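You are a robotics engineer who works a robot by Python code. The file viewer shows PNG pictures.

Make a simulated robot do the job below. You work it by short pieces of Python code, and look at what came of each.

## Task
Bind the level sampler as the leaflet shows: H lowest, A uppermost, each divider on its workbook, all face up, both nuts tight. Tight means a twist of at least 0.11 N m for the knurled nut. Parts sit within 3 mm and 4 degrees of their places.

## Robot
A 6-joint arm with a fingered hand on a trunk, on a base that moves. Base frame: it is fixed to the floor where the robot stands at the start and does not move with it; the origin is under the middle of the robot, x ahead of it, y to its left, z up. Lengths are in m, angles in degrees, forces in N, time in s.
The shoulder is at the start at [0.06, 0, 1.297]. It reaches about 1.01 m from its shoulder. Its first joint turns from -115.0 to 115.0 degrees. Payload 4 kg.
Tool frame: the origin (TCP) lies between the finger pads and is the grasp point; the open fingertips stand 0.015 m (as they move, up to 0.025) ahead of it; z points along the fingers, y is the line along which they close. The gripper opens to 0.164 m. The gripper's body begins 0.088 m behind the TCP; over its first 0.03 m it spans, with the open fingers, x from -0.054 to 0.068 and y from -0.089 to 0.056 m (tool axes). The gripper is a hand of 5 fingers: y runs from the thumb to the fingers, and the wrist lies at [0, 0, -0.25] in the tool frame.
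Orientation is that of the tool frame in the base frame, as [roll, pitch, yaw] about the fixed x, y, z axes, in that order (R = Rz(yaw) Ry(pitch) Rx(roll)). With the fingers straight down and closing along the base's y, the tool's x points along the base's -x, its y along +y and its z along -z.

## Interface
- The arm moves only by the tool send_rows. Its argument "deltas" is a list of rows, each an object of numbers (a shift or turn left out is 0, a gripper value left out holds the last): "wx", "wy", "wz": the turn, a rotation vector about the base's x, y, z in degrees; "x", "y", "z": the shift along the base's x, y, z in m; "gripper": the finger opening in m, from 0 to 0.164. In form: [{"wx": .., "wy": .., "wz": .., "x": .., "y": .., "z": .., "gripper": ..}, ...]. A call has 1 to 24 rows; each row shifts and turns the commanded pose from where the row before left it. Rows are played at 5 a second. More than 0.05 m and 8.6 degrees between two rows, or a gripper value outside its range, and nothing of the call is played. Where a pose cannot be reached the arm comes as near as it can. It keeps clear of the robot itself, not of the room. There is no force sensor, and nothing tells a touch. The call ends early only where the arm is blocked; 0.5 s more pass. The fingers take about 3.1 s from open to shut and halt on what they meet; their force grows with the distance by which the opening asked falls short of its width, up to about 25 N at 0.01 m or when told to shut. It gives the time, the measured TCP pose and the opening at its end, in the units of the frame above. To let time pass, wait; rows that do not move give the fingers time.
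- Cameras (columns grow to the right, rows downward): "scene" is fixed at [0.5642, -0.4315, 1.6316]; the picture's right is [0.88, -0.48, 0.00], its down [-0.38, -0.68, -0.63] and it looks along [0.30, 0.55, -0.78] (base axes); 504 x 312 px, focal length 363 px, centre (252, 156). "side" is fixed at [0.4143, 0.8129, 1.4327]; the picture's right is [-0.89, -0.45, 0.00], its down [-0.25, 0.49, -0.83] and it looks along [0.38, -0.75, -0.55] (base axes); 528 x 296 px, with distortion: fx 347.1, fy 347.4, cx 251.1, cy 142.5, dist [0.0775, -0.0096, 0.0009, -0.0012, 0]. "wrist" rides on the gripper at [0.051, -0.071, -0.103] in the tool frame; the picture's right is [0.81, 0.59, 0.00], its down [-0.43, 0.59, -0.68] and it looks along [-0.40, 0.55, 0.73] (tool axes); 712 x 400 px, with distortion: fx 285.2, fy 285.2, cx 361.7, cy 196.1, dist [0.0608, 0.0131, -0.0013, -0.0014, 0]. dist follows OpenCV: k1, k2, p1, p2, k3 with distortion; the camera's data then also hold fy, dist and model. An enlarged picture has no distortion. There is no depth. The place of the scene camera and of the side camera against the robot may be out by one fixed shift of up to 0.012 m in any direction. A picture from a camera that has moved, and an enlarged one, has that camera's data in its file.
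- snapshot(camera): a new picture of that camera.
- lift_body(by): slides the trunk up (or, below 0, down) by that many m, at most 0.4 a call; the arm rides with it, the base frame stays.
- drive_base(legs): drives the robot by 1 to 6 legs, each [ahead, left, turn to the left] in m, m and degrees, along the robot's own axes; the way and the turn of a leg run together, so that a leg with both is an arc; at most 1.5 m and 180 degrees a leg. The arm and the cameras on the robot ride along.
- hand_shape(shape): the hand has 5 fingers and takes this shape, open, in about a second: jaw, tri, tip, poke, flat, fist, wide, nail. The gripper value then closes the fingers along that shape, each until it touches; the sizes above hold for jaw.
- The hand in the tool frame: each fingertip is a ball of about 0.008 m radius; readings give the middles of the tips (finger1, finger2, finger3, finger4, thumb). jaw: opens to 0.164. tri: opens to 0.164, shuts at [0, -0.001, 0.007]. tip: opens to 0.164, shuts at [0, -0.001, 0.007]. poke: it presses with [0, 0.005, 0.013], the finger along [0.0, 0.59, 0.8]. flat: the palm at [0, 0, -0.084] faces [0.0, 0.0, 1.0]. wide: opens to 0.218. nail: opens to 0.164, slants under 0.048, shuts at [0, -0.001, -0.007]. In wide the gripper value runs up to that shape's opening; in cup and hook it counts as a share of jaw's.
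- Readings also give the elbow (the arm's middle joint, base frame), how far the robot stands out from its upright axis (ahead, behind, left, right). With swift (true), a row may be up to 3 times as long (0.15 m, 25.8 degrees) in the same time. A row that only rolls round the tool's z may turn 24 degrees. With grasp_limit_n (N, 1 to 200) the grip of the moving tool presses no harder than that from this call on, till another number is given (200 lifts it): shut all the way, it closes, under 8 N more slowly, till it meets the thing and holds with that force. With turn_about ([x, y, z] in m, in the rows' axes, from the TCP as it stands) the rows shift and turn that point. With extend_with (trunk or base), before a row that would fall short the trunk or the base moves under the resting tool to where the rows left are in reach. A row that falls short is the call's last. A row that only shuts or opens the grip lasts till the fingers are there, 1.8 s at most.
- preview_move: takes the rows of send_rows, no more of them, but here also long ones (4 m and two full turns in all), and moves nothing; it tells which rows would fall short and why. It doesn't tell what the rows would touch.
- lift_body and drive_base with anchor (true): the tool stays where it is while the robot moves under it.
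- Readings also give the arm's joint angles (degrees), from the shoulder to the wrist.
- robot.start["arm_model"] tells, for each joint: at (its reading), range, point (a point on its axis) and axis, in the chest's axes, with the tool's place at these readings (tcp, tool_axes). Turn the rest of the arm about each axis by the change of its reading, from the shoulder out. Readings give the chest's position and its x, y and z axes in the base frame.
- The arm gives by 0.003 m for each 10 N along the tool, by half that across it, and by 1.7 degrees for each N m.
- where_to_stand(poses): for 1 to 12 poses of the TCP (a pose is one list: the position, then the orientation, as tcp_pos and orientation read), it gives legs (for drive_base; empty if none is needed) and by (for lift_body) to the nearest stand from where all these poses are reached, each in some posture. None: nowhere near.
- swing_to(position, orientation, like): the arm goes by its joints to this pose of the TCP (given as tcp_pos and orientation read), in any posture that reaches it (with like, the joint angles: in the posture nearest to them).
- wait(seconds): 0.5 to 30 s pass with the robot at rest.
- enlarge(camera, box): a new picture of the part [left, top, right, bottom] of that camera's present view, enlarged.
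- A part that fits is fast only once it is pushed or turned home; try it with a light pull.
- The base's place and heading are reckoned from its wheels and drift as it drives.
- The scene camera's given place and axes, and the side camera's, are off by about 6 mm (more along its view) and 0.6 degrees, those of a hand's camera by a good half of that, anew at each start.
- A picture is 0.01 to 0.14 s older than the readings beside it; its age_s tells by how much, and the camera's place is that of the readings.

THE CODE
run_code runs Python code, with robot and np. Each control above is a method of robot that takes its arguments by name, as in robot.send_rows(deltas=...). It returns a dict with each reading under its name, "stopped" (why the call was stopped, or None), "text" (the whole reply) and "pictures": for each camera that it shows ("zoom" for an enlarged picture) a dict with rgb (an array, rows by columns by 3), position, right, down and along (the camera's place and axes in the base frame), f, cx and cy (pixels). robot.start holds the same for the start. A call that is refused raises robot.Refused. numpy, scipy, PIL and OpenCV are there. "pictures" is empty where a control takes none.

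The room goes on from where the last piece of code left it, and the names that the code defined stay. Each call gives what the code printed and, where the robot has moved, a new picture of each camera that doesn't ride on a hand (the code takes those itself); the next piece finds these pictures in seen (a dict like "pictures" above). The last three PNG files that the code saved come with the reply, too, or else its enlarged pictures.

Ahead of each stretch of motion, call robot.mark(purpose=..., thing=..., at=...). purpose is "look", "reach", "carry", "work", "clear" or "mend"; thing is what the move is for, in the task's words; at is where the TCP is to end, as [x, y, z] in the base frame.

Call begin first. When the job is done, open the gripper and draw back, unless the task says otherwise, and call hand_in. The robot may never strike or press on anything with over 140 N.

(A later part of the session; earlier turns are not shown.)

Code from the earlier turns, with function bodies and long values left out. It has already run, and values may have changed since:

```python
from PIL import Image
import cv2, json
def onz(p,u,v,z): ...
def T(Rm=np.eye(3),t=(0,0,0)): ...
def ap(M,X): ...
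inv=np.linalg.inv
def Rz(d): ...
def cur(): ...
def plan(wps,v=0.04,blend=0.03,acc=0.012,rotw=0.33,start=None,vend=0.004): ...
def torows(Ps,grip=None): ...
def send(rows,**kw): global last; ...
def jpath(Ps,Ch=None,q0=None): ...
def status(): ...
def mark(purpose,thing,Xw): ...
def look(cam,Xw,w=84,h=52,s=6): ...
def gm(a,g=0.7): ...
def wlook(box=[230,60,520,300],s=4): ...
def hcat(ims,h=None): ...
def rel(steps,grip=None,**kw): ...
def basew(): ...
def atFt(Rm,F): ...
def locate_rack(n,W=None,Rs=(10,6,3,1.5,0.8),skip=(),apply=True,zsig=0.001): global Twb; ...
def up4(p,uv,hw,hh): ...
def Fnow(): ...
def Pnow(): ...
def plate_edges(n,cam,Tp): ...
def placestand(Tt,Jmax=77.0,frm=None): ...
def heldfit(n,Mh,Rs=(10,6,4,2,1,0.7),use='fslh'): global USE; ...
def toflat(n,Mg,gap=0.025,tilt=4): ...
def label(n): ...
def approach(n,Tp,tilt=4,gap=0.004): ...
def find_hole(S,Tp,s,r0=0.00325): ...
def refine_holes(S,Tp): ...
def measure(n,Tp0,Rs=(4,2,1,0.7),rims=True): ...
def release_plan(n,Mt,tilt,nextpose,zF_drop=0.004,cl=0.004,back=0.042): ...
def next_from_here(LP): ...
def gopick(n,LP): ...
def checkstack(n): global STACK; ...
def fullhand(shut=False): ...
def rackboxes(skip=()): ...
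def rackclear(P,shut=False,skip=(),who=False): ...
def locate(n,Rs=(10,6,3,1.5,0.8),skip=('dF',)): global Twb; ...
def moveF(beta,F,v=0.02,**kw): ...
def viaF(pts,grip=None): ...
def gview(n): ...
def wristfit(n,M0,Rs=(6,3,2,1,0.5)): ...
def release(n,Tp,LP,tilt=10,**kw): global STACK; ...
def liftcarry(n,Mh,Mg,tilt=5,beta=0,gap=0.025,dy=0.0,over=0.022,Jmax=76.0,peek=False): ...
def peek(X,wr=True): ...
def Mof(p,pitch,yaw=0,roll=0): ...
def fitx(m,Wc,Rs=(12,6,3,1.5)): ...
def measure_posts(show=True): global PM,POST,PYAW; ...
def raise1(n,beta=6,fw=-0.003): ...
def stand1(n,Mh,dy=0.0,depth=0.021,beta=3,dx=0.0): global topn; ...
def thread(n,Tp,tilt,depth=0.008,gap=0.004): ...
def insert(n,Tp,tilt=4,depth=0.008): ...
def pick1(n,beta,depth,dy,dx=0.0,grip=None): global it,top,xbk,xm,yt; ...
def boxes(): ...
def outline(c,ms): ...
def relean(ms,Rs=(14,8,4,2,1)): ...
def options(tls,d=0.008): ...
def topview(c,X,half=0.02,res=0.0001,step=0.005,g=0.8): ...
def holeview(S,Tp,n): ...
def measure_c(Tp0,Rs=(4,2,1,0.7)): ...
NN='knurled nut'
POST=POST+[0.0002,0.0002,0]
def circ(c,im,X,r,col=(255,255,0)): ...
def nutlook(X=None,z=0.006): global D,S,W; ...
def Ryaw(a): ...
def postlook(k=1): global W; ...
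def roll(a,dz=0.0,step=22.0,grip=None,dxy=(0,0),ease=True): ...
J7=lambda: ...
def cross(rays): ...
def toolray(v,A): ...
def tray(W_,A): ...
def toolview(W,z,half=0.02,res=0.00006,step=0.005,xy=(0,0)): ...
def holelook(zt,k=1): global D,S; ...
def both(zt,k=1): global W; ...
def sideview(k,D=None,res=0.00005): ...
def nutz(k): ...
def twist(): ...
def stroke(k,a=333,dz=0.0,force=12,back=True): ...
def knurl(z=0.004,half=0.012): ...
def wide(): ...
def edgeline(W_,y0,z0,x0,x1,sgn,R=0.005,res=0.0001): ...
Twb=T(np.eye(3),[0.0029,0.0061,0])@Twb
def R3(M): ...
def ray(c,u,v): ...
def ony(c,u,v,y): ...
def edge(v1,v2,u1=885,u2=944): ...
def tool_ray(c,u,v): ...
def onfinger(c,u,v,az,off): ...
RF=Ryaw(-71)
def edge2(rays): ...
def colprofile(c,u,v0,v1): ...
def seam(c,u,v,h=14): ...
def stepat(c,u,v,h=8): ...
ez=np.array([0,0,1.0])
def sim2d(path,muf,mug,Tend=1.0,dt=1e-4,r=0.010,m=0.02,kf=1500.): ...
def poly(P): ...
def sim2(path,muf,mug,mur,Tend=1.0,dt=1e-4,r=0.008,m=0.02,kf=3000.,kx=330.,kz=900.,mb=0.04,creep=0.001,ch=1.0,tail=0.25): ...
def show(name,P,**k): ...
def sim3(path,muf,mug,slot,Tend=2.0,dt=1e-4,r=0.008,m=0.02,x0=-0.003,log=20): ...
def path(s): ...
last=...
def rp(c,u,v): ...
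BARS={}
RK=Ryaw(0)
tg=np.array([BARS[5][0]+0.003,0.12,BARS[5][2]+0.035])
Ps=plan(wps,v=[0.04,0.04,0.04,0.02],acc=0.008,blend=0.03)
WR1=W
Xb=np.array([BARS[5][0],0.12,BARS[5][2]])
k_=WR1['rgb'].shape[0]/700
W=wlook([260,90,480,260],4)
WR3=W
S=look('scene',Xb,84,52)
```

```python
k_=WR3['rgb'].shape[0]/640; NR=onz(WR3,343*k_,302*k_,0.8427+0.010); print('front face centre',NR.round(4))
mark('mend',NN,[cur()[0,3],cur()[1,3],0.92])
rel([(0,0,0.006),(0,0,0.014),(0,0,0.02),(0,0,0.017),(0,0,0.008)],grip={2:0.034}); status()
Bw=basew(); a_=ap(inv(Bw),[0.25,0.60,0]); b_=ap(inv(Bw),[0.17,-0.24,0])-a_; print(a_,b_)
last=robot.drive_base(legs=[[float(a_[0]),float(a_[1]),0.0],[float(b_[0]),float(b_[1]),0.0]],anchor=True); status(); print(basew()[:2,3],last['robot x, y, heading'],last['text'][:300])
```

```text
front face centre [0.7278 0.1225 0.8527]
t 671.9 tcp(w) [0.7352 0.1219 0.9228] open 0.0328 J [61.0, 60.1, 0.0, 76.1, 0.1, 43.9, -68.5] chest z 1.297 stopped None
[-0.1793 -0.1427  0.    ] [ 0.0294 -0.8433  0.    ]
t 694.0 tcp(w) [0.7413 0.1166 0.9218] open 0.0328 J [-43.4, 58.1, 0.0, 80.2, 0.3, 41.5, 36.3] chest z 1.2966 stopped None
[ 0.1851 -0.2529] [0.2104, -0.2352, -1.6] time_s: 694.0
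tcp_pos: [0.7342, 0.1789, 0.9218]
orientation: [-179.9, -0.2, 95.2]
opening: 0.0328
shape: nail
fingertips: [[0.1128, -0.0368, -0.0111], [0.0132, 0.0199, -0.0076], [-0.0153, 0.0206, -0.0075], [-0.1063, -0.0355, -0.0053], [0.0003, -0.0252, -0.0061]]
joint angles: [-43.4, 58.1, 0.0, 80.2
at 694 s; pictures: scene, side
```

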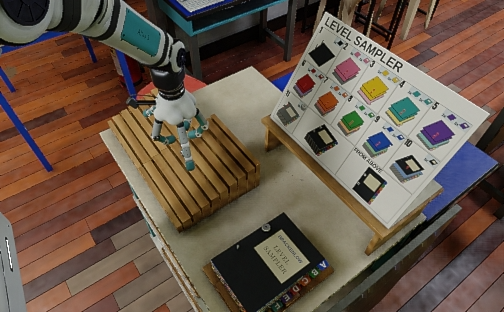

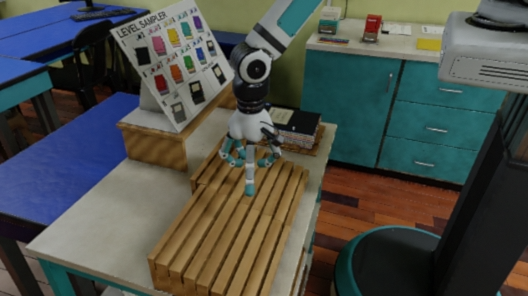

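```python
W=wlook([180,20,560,280],4); WR4=W
X4=np.array([0.7423,0.15,0.8427])
Image.fromarray(hcat([gm(W['rgb'],0.7),topview(W,X4,0.06,0.00015,0.01)],800)).save('b.png')
S=look('scene',np.array([0.733,0.1225,0.853]),84,52); D=look('side',np.array([0.733,0.1225,0.853]),84,52)
Image.fromarray(hcat([gm(S['rgb'],0.7),gm(D['rgb'],0.7)],560)).save('a.png')
```

```text
at 694 s; pictures: b.png, a.png
```

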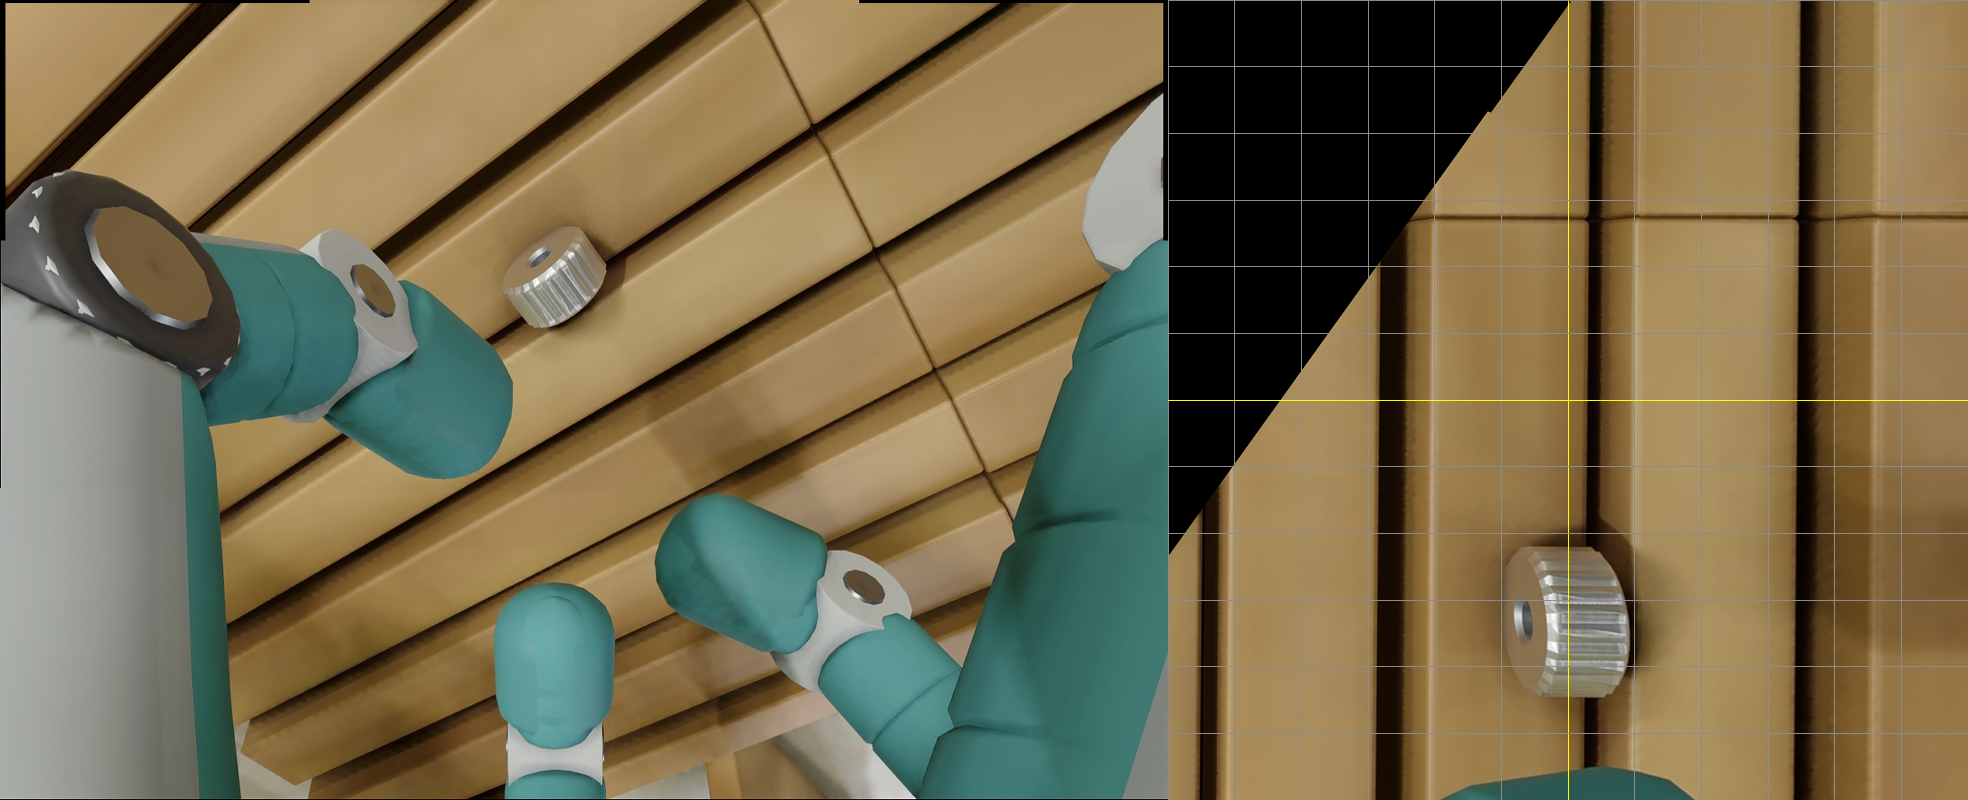

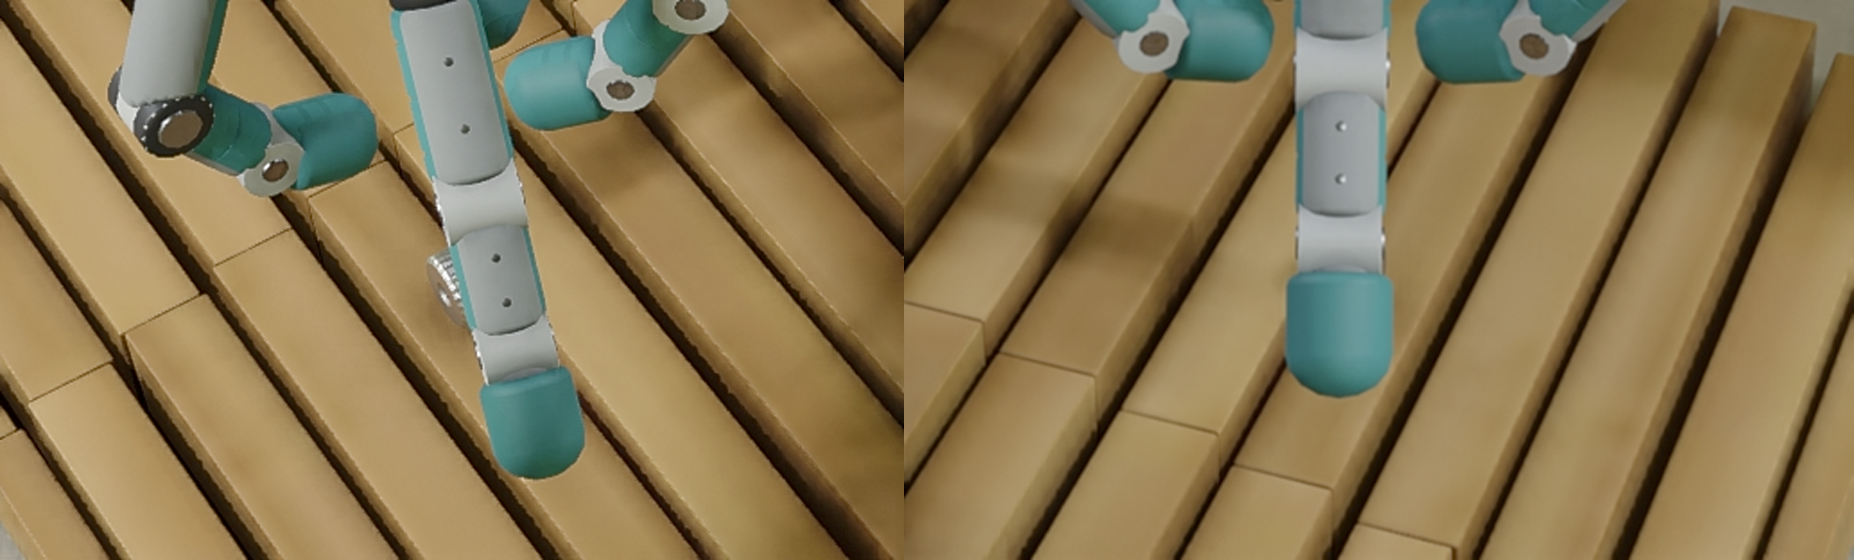

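```python
pc=np.array([0.7423,0.15,0]); Twb=T(np.eye(3),pc+[-0.003,0.0006,0])@T(R3(Rz(0.4)),[0,0,0])@T(np.eye(3),-pc)@Twb
mark('mend',NN,[0.7365,0.1207,0.8545])
Ps=plan([T(RK,[0.7365,0.1207,0.885]),T(RK,[0.7365,0.1207,0.857])],v=[0.015,0.008],acc=0.004,blend=0.01,vend=0.002); print(len(Ps))
send(torows(Ps,{1:0.027})); status(); print(np.array(last['fingertips']))
W=wlook([260,90,480,260],4); WR5=W
Image.fromarray(hcat([gm(W['rgb'],0.7),toolview(W,0.006,0.03,0.0001,0.005)],680)).save('b.png')
```

```text
10
t 696.9 tcp(w) [0.7368 0.12   0.8574] open 0.0268 J [-43.8, 66.2, 0.0, 75.8, 0.3, 38.0, 37.6] chest z 1.2966 stopped None
[[ 0.1128 -0.0368 -0.0111]
 [ 0.0135  0.017  -0.0072]
 [-0.0138  0.0164 -0.0068]
 [-0.1107 -0.0357 -0.009 ]
 [ 0.0003 -0.0213 -0.0079]]
at 697 s; pictures: scene, side, b.png
```

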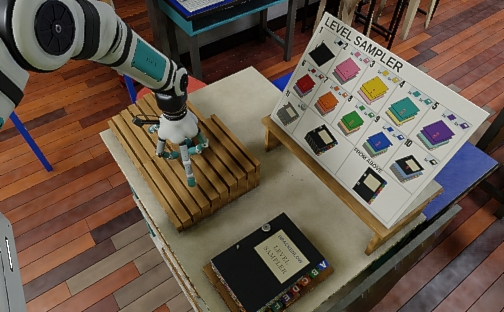

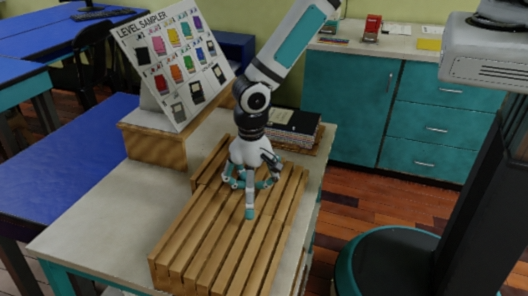

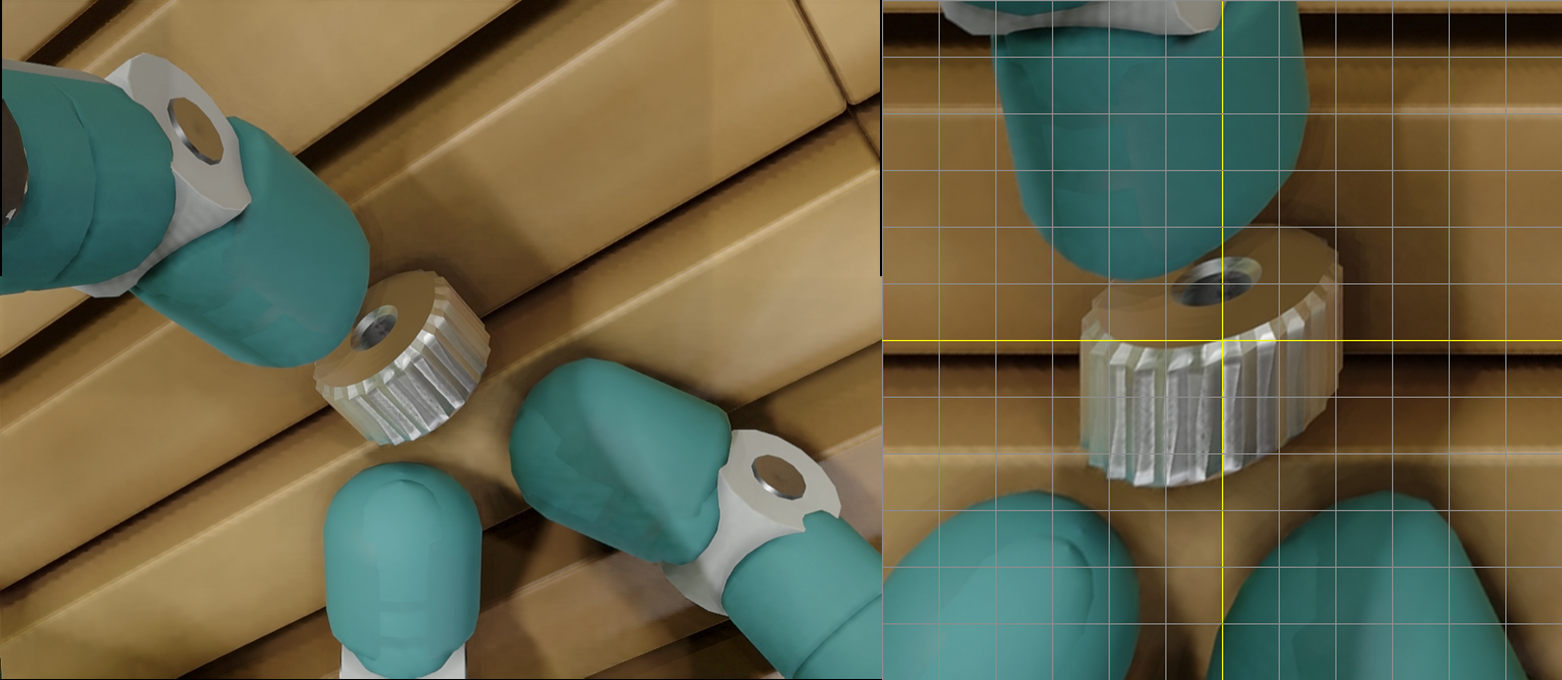

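```python
rel([(0.0008,0.0004,-0.0018),(0,0,-0.0012)]); send([dict(gripper=0.0)],grasp_limit_n=5); status(); print(np.array(last['fingertips']))
Wa=wlook([290,110,468,210],4)
rel([0.003*ez,0.005*ez,0.005*ez,0.003*ez]); status(); print(np.array(last['fingertips']))
Wb=wlook([290,110,468,210],4)
Image.fromarray(hcat([gm(Wa['rgb'],0.7),gm(Wb['rgb'],0.7)],540)).save('b.png')
```

```text
t 699.2 tcp(w) [0.7369 0.119  0.8546] open 0.0097 J [-43.7, 66.7, 0.0, 75.3, 0.3, 38.0, 37.5] chest z 1.2966 stopped None
[[ 0.1051 -0.034  -0.0053]
 [ 0.0077  0.0108 -0.0068]
 [-0.0075  0.0109 -0.0072]
 [-0.1044 -0.0343 -0.0041]
 [ 0.0002 -0.0117 -0.0076]]
t 700.3 tcp(w) [0.7363 0.1187 0.8689] open 0.0099 J [-43.6, 64.7, 0.0, 76.6, 0.3, 38.7, 37.5] chest z 1.2966 stopped None
[[ 0.0996 -0.0333 -0.0013]
 [ 0.0077  0.0108 -0.0068]
 [-0.0075  0.0109 -0.0072]
 [-0.099  -0.0324 -0.0001]
 [-0.0003 -0.0127 -0.008 ]]
at 700 s; pictures: scene, side, b.png
```

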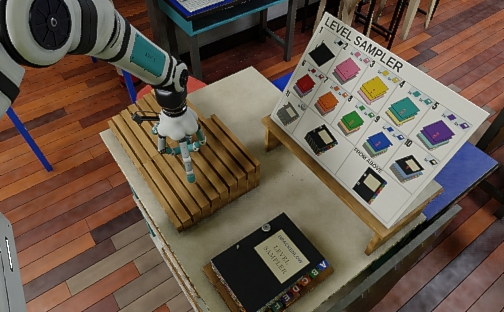

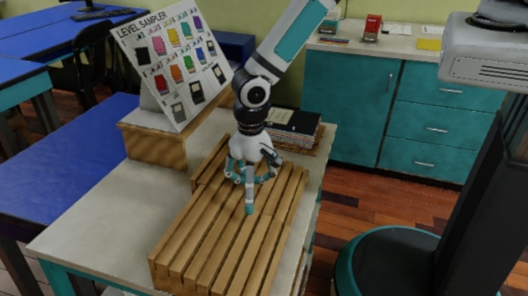

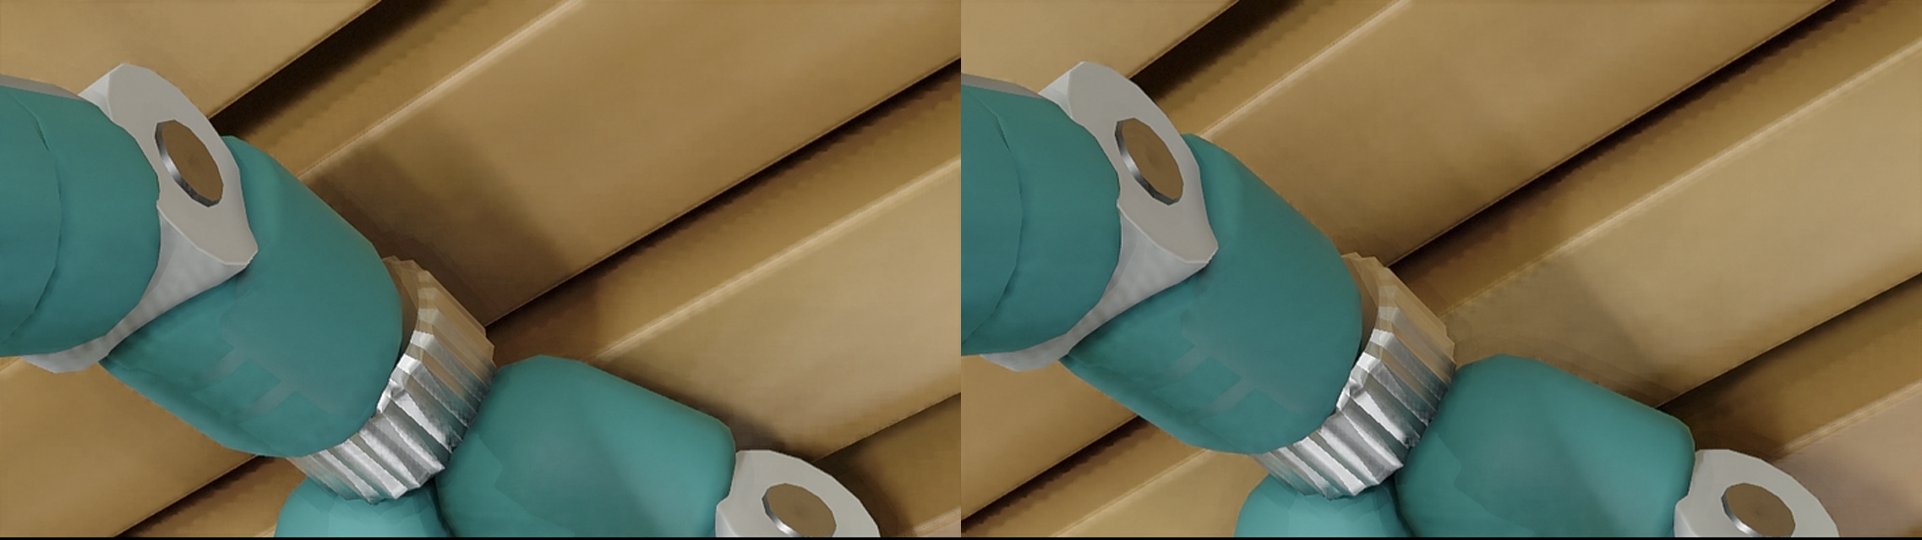

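```python
last=robot.wait(seconds=1.0); Wc=wlook([290,110,468,210],4)
ga=cv2.cvtColor(Wb['rgb'],cv2.COLOR_RGB2GRAY).astype(np.float32)[215:365,225:365]; gb=cv2.cvtColor(Wc['rgb'],cv2.COLOR_RGB2GRAY).astype(np.float32)[215:365,225:365]
dxy=cv2.phaseCorrelate(ga,gb)[0]; print('creep px',dxy,last['opening'])
if np.hypot(*dxy)<1.5:
    c=cur(); tg=np.array([0.735,-0.275,0.861]); mark('mend',NN,tg)
    wps=[T(RK,[c[0,3],c[1,3]-0.01,0.905]),T(Ryaw(-25),[0.735,-0.08,0.905]),T(RF,[0.735,-0.27,0.895]),T(RF,tg)]
    Ps=plan(wps,v=[0.02,0.035,0.035,0.012],acc=0.006,blend=0.015,vend=0.003); Q,e,m,d=jpath(Ps); print(len(Ps),Q[-1].round(1),e,m,d)
    send(torows(Ps)); status(); print(np.array(last['fingertips']))
    Wc=wlook([290,110,468,210],4); S=look('scene',tg,84,52); D=look('side',tg,84,52)
    Image.fromarray(hcat([gm(S['rgb'],0.7),gm(D['rgb'],0.7)],560)).save('a.png')
Image.fromarray(hcat([gm(Wb['rgb'],0.7),gm(Wc['rgb'],0.7)],540)).save('b.png')
```

```text
creep px (-0.007232632794270444, -0.02197238784052047) 0.0099
23 [ -4.3  53.7 105.1   0.3  21.1  69. ] 1.293118932722672e-06 39.49574461842853 4.099809386334769
t 706.2 tcp(w) [ 0.735  -0.2736  0.861 ] open 0.0098 J [-4.6, 53.4, 0.0, 105.6, -0.3, 20.9, 69.5] chest z 1.2963 stopped None
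[[ 0.0984 -0.0323 -0.0008]
 [ 0.0077  0.0108 -0.0068]
 [-0.008   0.0097 -0.0071]
 [-0.099  -0.0324 -0.0001]
 [-0.0003 -0.0127 -0.008 ]]
at 706 s; pictures: scene, side, a.png, b.png
```

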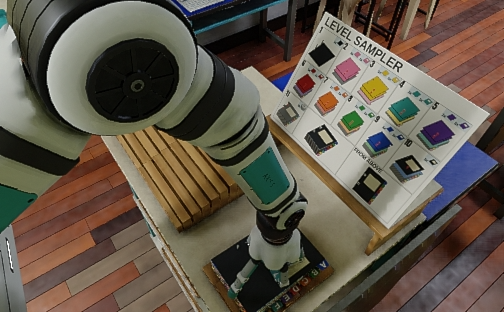

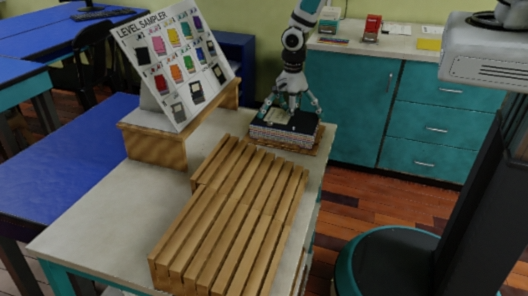

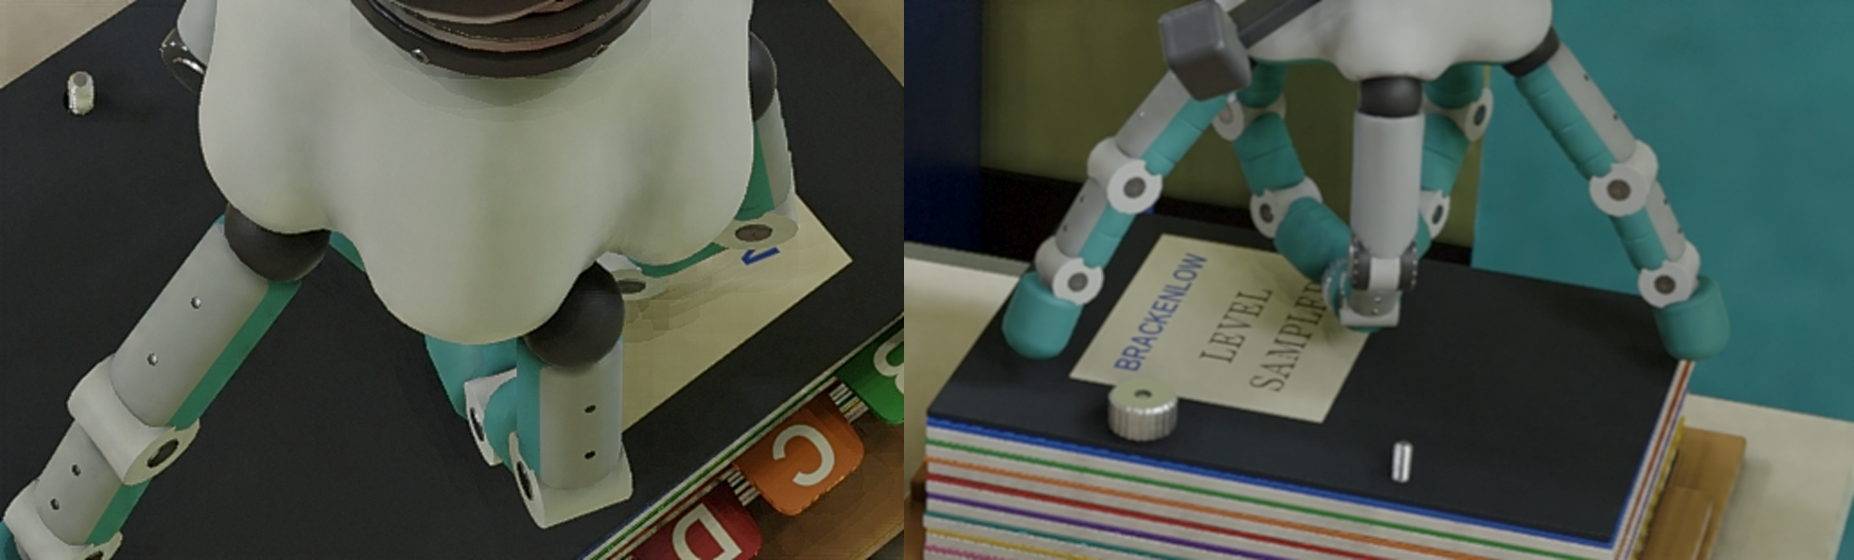

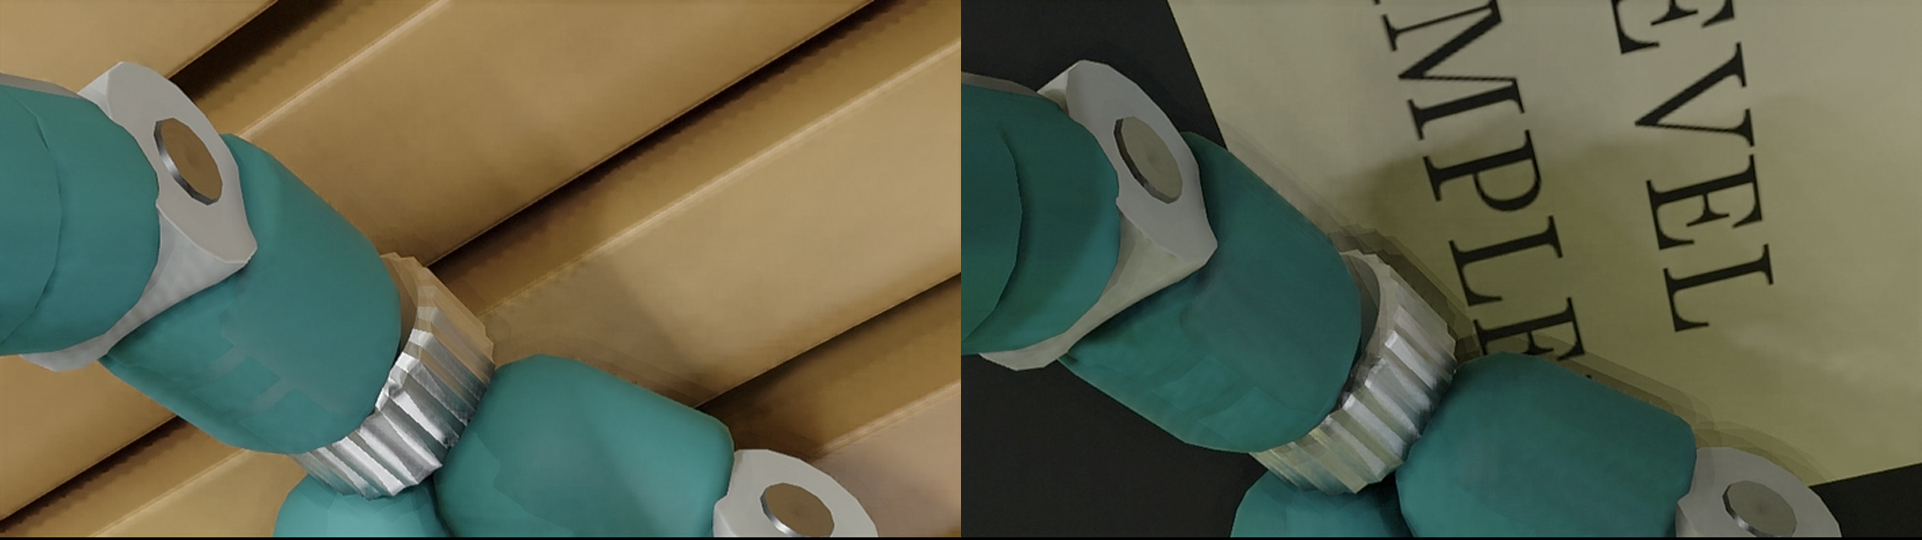

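```python
c=cur(); ep=-c[:3,1].copy(); ep[2]=0; ep/=np.linalg.norm(ep)
mark('mend',NN,c[:3,3]+0.018*ep)
rel([-0.003*ez,-0.002*ez,0*ez,0.002*ep,0.002*ep]+[0.0022*ep+0.0009*ez]*6,grip={2:0.023}); status(); print(np.array(last['fingertips']))
W=wlook([270,90,470,240],4); WC1=W; D=look('side',tg,84,52)
Image.fromarray(hcat([gm(W['rgb'],0.7),gm(D['rgb'],0.7)],600)).save('b.png')
```

```text
t 709.7 tcp(w) [ 0.7296 -0.2577  0.8637] open 0.0217 J [-6.4, 52.7, 0.0, 106.8, -0.3, 20.3, 71.4] chest z 1.2963 stopped None
[[ 0.1125 -0.0356 -0.011 ]
 [ 0.0115  0.0157 -0.0072]
 [-0.0122  0.0166 -0.0069]
 [-0.1116 -0.0363 -0.0087]
 [ 0.0003 -0.0186 -0.0072]]
at 710 s; pictures: scene, side, b.png
```

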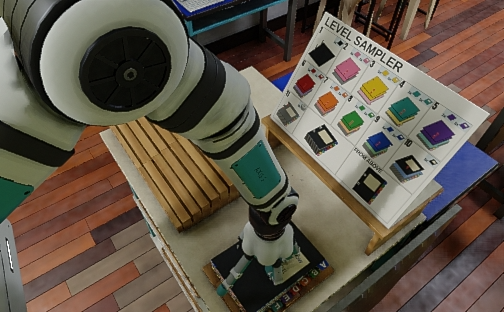

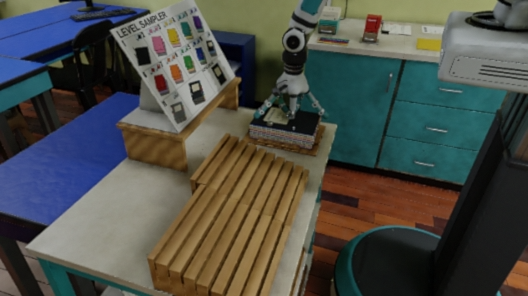

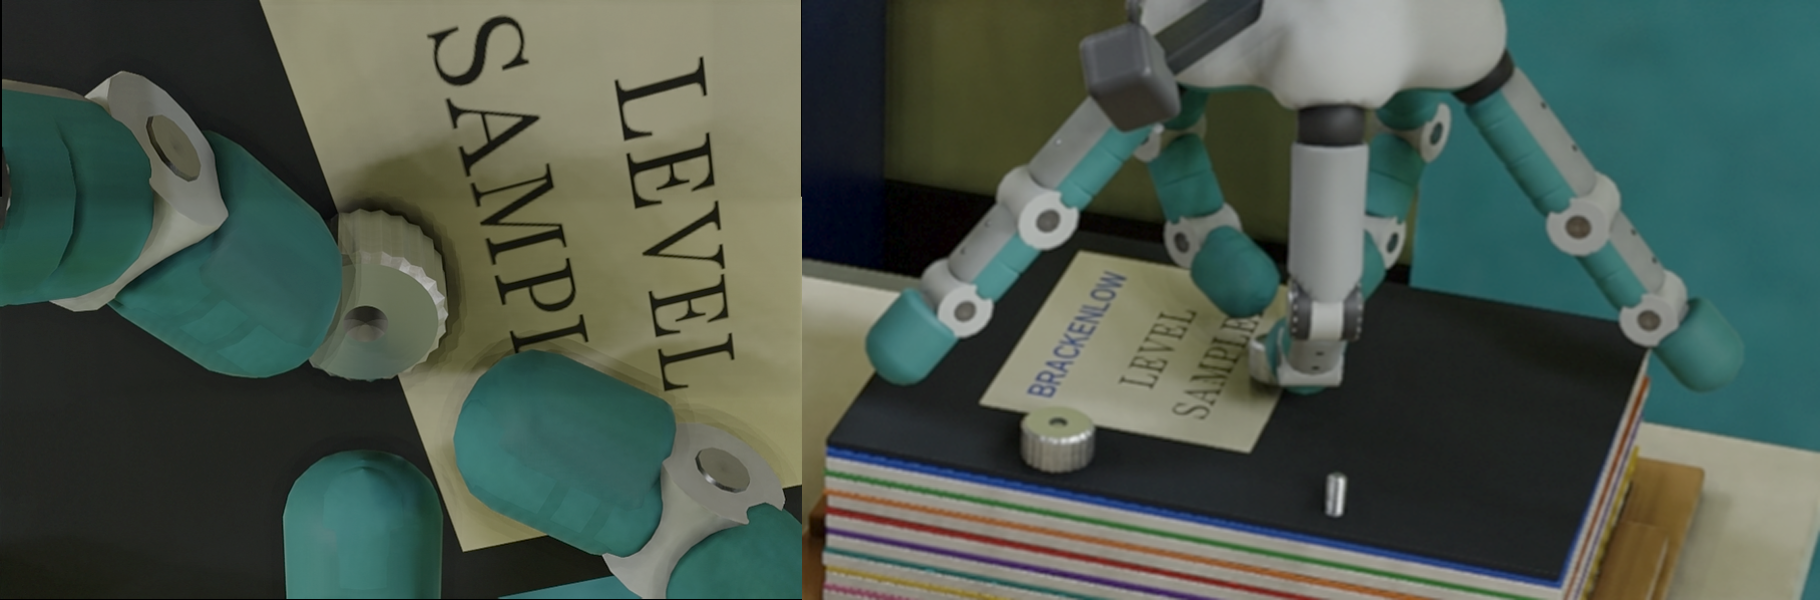

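```python
p,d=tool_ray(WC1,366,323); zt=0.008; nt=p+d*(zt-p[2])/d[2]; print(nt.round(4),onz(WC1,366,323,0.856).round(4))
S=look('scene',POST[0],84,52); D=look('side',POST[0],84,52)
Image.fromarray(np.hstack([topview(S,POST[0],0.012,0.00005,0.002),topview(D,POST[0],0.012,0.00005,0.002,0.6),toolview(WC1,zt,0.012,0.00005,0.002,xy=tuple(nt[:2]))])).save('a.png')
```

```text
[ 0.0022 -0.002   0.008 ] [ 0.7306 -0.2546  0.856 ]
at 710 s; pictures: a.png
```

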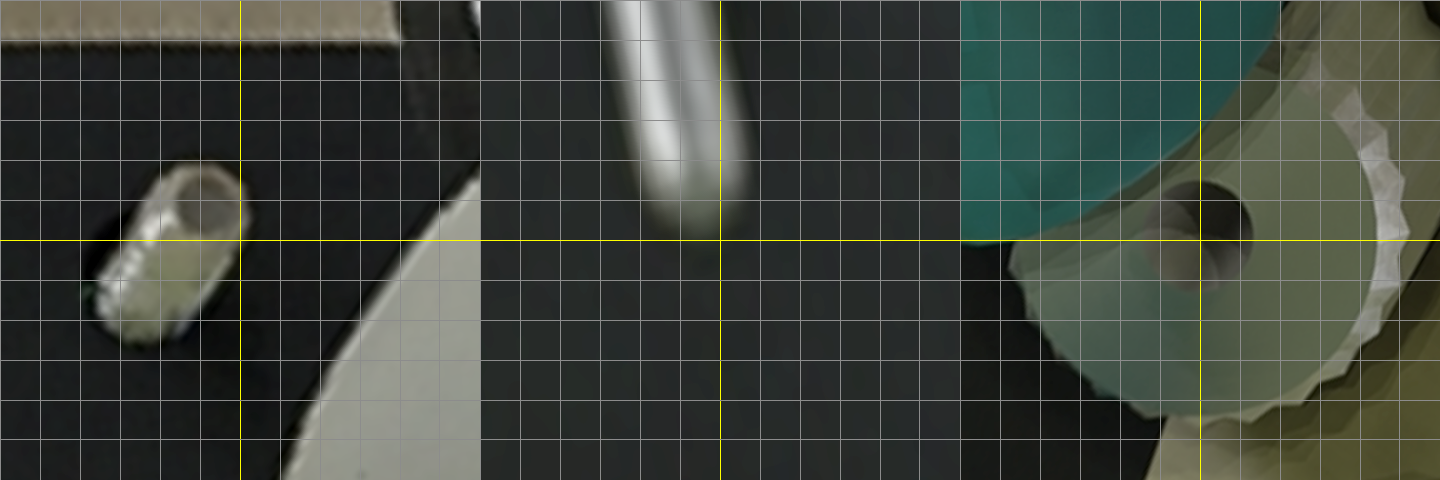

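```python
POST[0,:2]=[0.7000,-0.1930]
c=cur(); sh=c[:3,:3]@np.array([0.0019,-0.0015,0]); sh[2]=0
mark('reach',NN,c[:3,3]+sh-0.017*ez)
rel([0.5*sh-0.001*ez,0.5*sh-0.004*ez,-0.006*ez,-0.0035*ez,-0.0015*ez],grip={0:0.031}); status(); print(np.array(last['fingertips']))
W=wlook([290,130,468,230],4); WC2=W; Image.fromarray(hcat([gm(W['rgb'],0.6),toolview(W,-0.009,0.018,0.00005,0.002)],600)).save('b.png')
```

```text
t 710.9 tcp(w) [ 0.73   -0.2562  0.8485] open 0.0292 J [-6.7, 55.0, 0.0, 105.4, -0.3, 19.5, 71.7] chest z 1.2963 stopped None
[[ 0.1125 -0.0356 -0.011 ]
 [ 0.0141  0.0185 -0.0076]
 [-0.0147  0.0192 -0.0077]
 [-0.1116 -0.0363 -0.0087]
 [ 0.0001 -0.0235 -0.0073]]
at 711 s; pictures: scene, side, b.png
```

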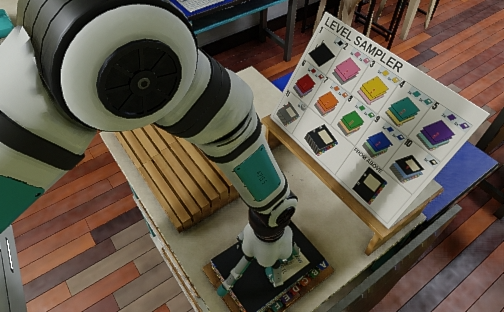

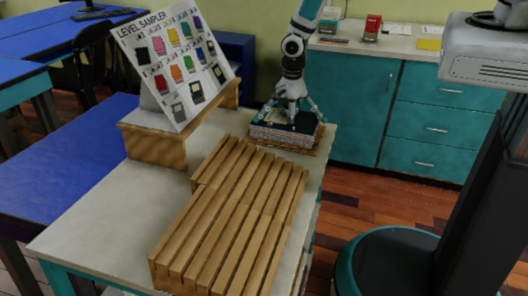

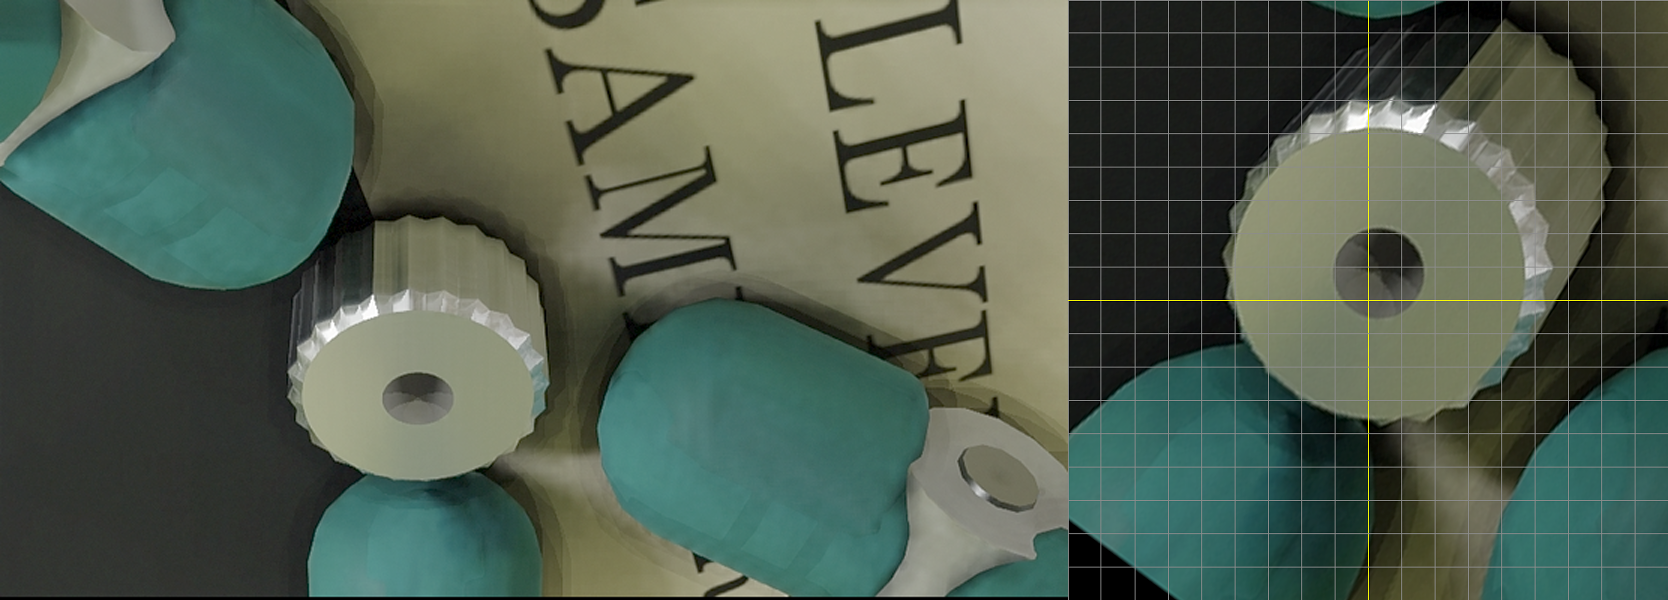

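```python
rel([-0.0013*ez,-0.001*ez]); send([dict(gripper=0.0)],grasp_limit_n=5); status(); ZG=cur()[2,3]
Wa=wlook([290,130,468,230],4)
mark('carry',NN,[POST[0,0],POST[0,1],0.862])
rel([0.004*ez,0.007*ez,0.008*ez,0.005*ez]); status()
Wb=wlook([290,130,468,230],4); print(np.array(last['fingertips']))
Image.fromarray(np.hstack([toolview(w,-0.009,0.016,0.00005,0.002) for w in (Wa,Wb)])).save('b.png')
```

```text
t 712.5 tcp(w) [ 0.7305 -0.2562  0.8459] open 0.0176 J [-6.6, 55.4, 0.0, 105.2, -0.3, 19.3, 71.6] chest z 1.2963 stopped None
t 713.7 tcp(w) [ 0.7309 -0.2564  0.8685] open 0.017 J [-6.6, 51.9, 0.0, 107.0, -0.3, 20.9, 71.5] chest z 1.2963 stopped None
[[ 0.1014 -0.0339 -0.0019]
 [ 0.0091  0.0125 -0.0085]
 [-0.008   0.013  -0.0076]
 [-0.098  -0.0324  0.0027]
 [ 0.0001 -0.0164 -0.0081]]
at 714 s; pictures: scene, side, b.png
```

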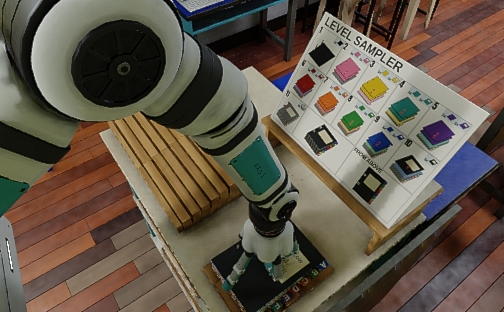

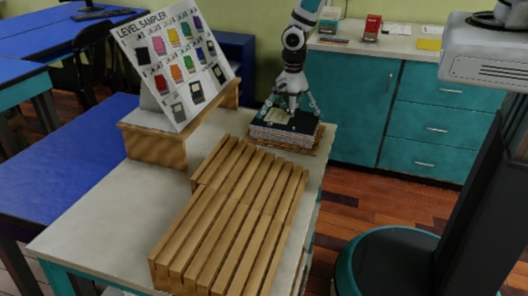

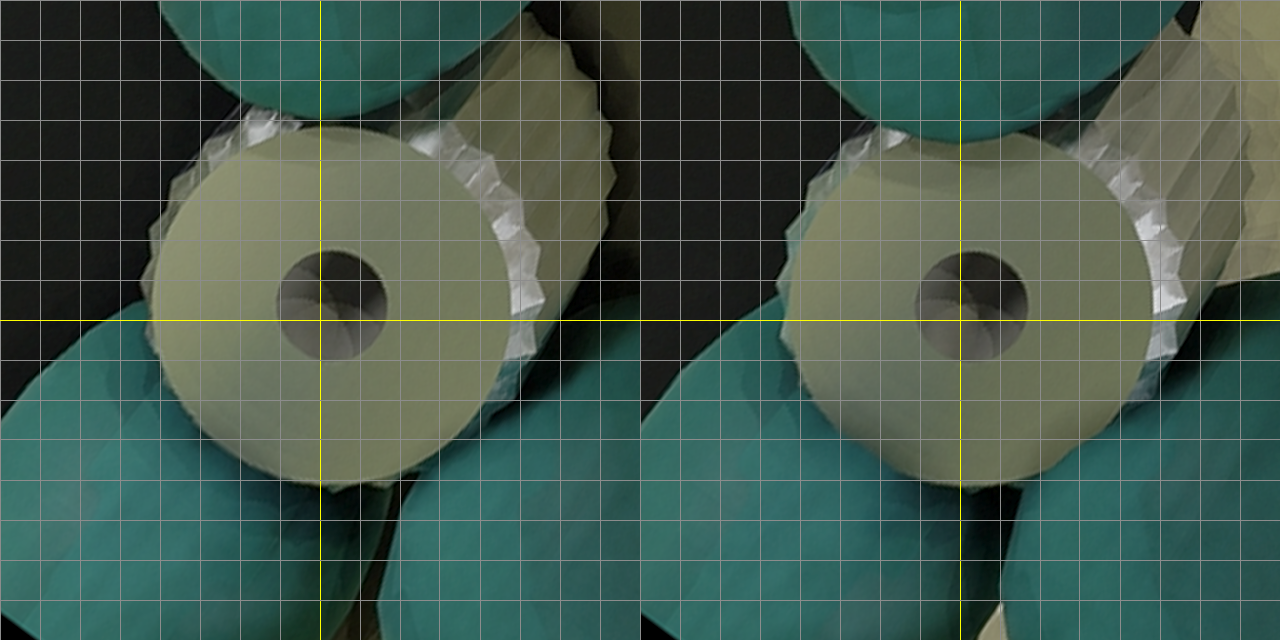

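```python
RP=Ryaw(-40); nc=np.array([0.00055,-0.0007,0]); tg=np.r_[POST[0,:2],0.876]-RP@nc
Ps=plan([T(RP,tg)],v=0.022,acc=0.006,vend=0.003); print(len(Ps)); send(torows(Ps)); status()
W=wlook([290,100,468,230],4); WP1=W; D=look('side',POST[0]+[0,0,0.012],84,52); S=look('scene',POST[0]+[0,0,0.012],84,52)
zt=cur()[2,3]-POST[0,2]+0.0005
Image.fromarray(hcat([gm(W['rgb'],0.6),toolview(W,zt,0.012,0.00004,0.002)],600)).save('b.png'); Image.fromarray(hcat([gm(S['rgb'],0.7),gm(D['rgb'],0.7)],560)).save('a.png'); print(zt)
```

```text
12
t 716.2 tcp(w) [ 0.6995 -0.1934  0.8744] open 0.0161 J [-14.5, 49.2, 0.0, 112.1, 0.0, 18.6, 48.5] chest z 1.2963 stopped None
0.019469711826304137
at 716 s; pictures: scene, side, b.png, a.png
```

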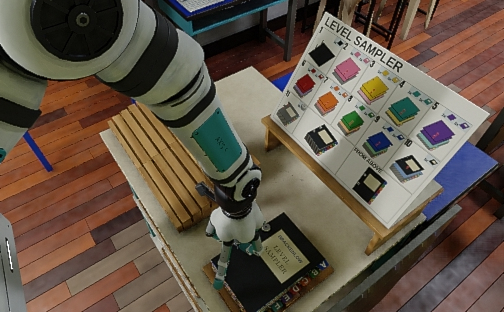

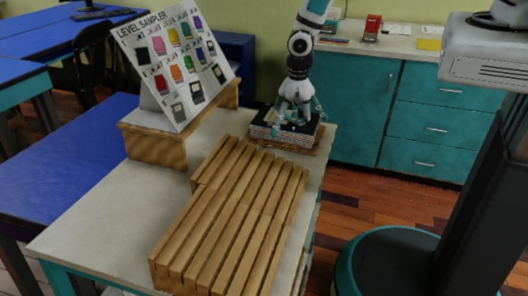

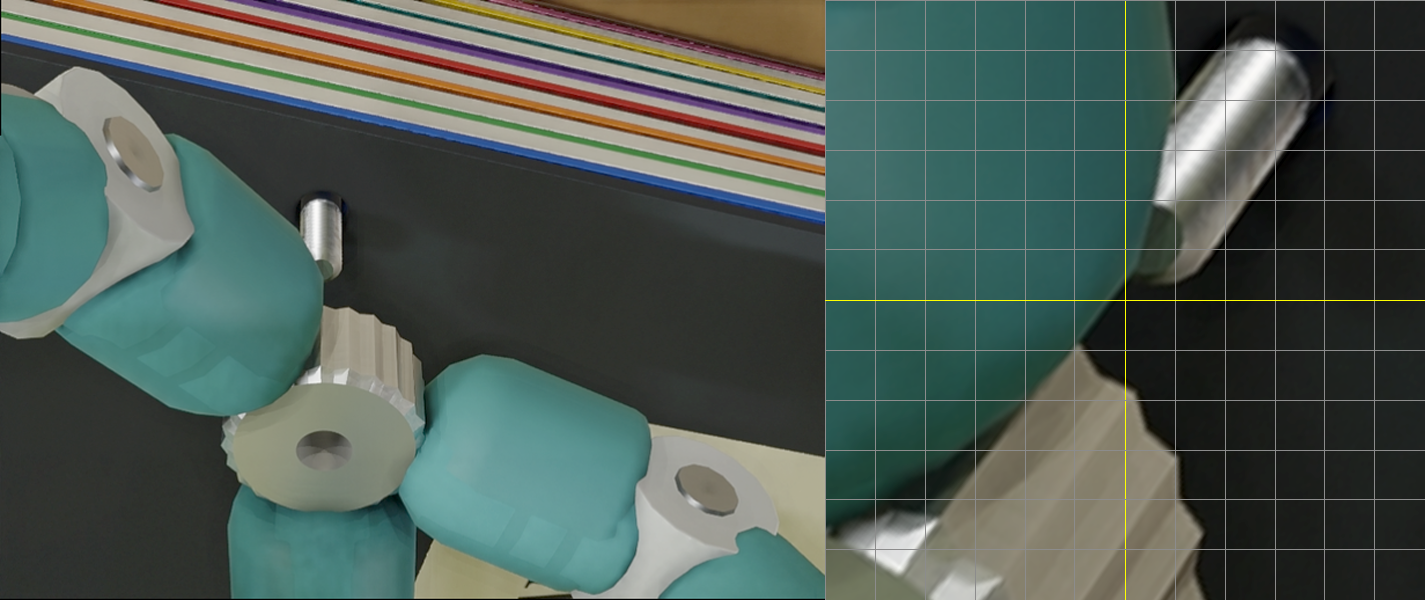

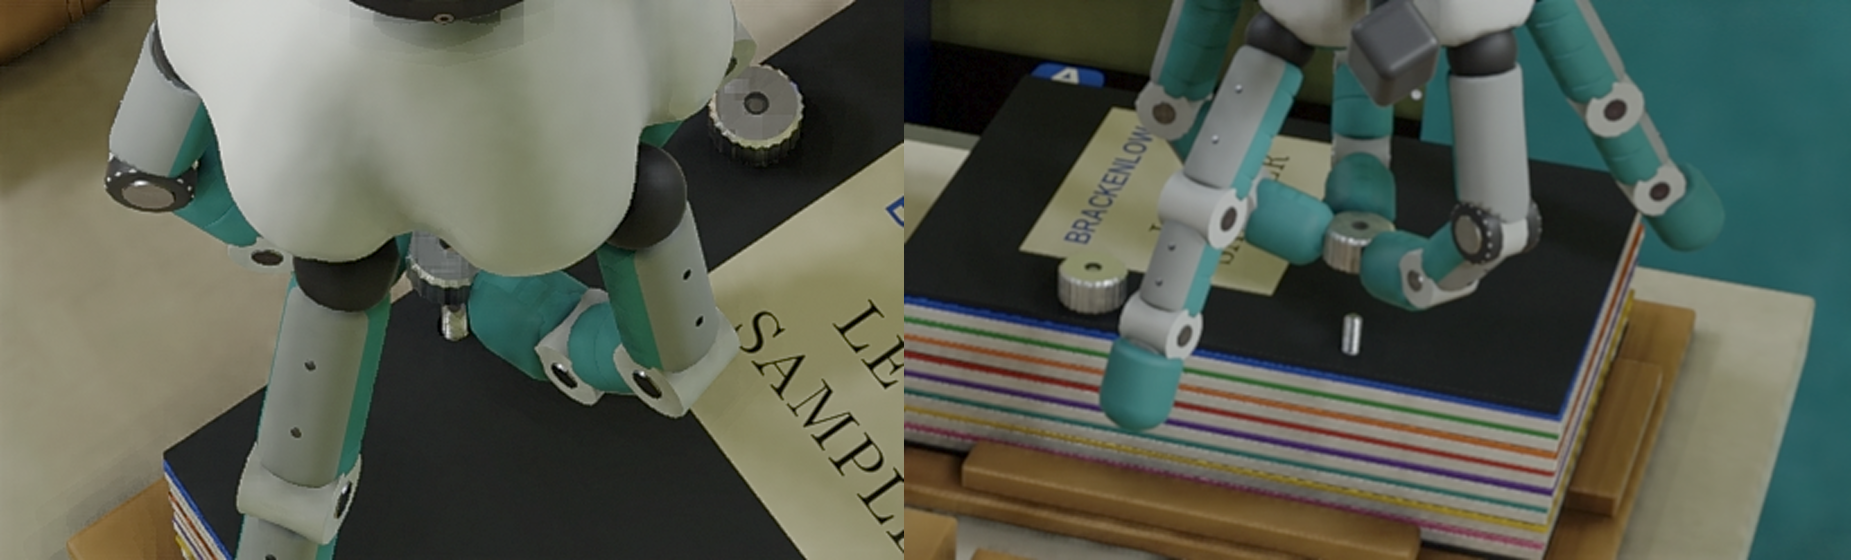

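```python
Xh=np.r_[POST[0,:2],0.8845]
Image.fromarray(np.hstack([topview(S,Xh,0.014,0.00005,0.002,0.6),topview(D,Xh,0.014,0.00005,0.002,0.6),toolview(WP1,-0.009,0.014,0.00005,0.002)])).save('a.png'); print(S['position'],D['position'])
```

```text
[ 0.5069 -0.5008  1.6223] [0.5152 0.7487 1.4285]
at 716 s; pictures: a.png
```

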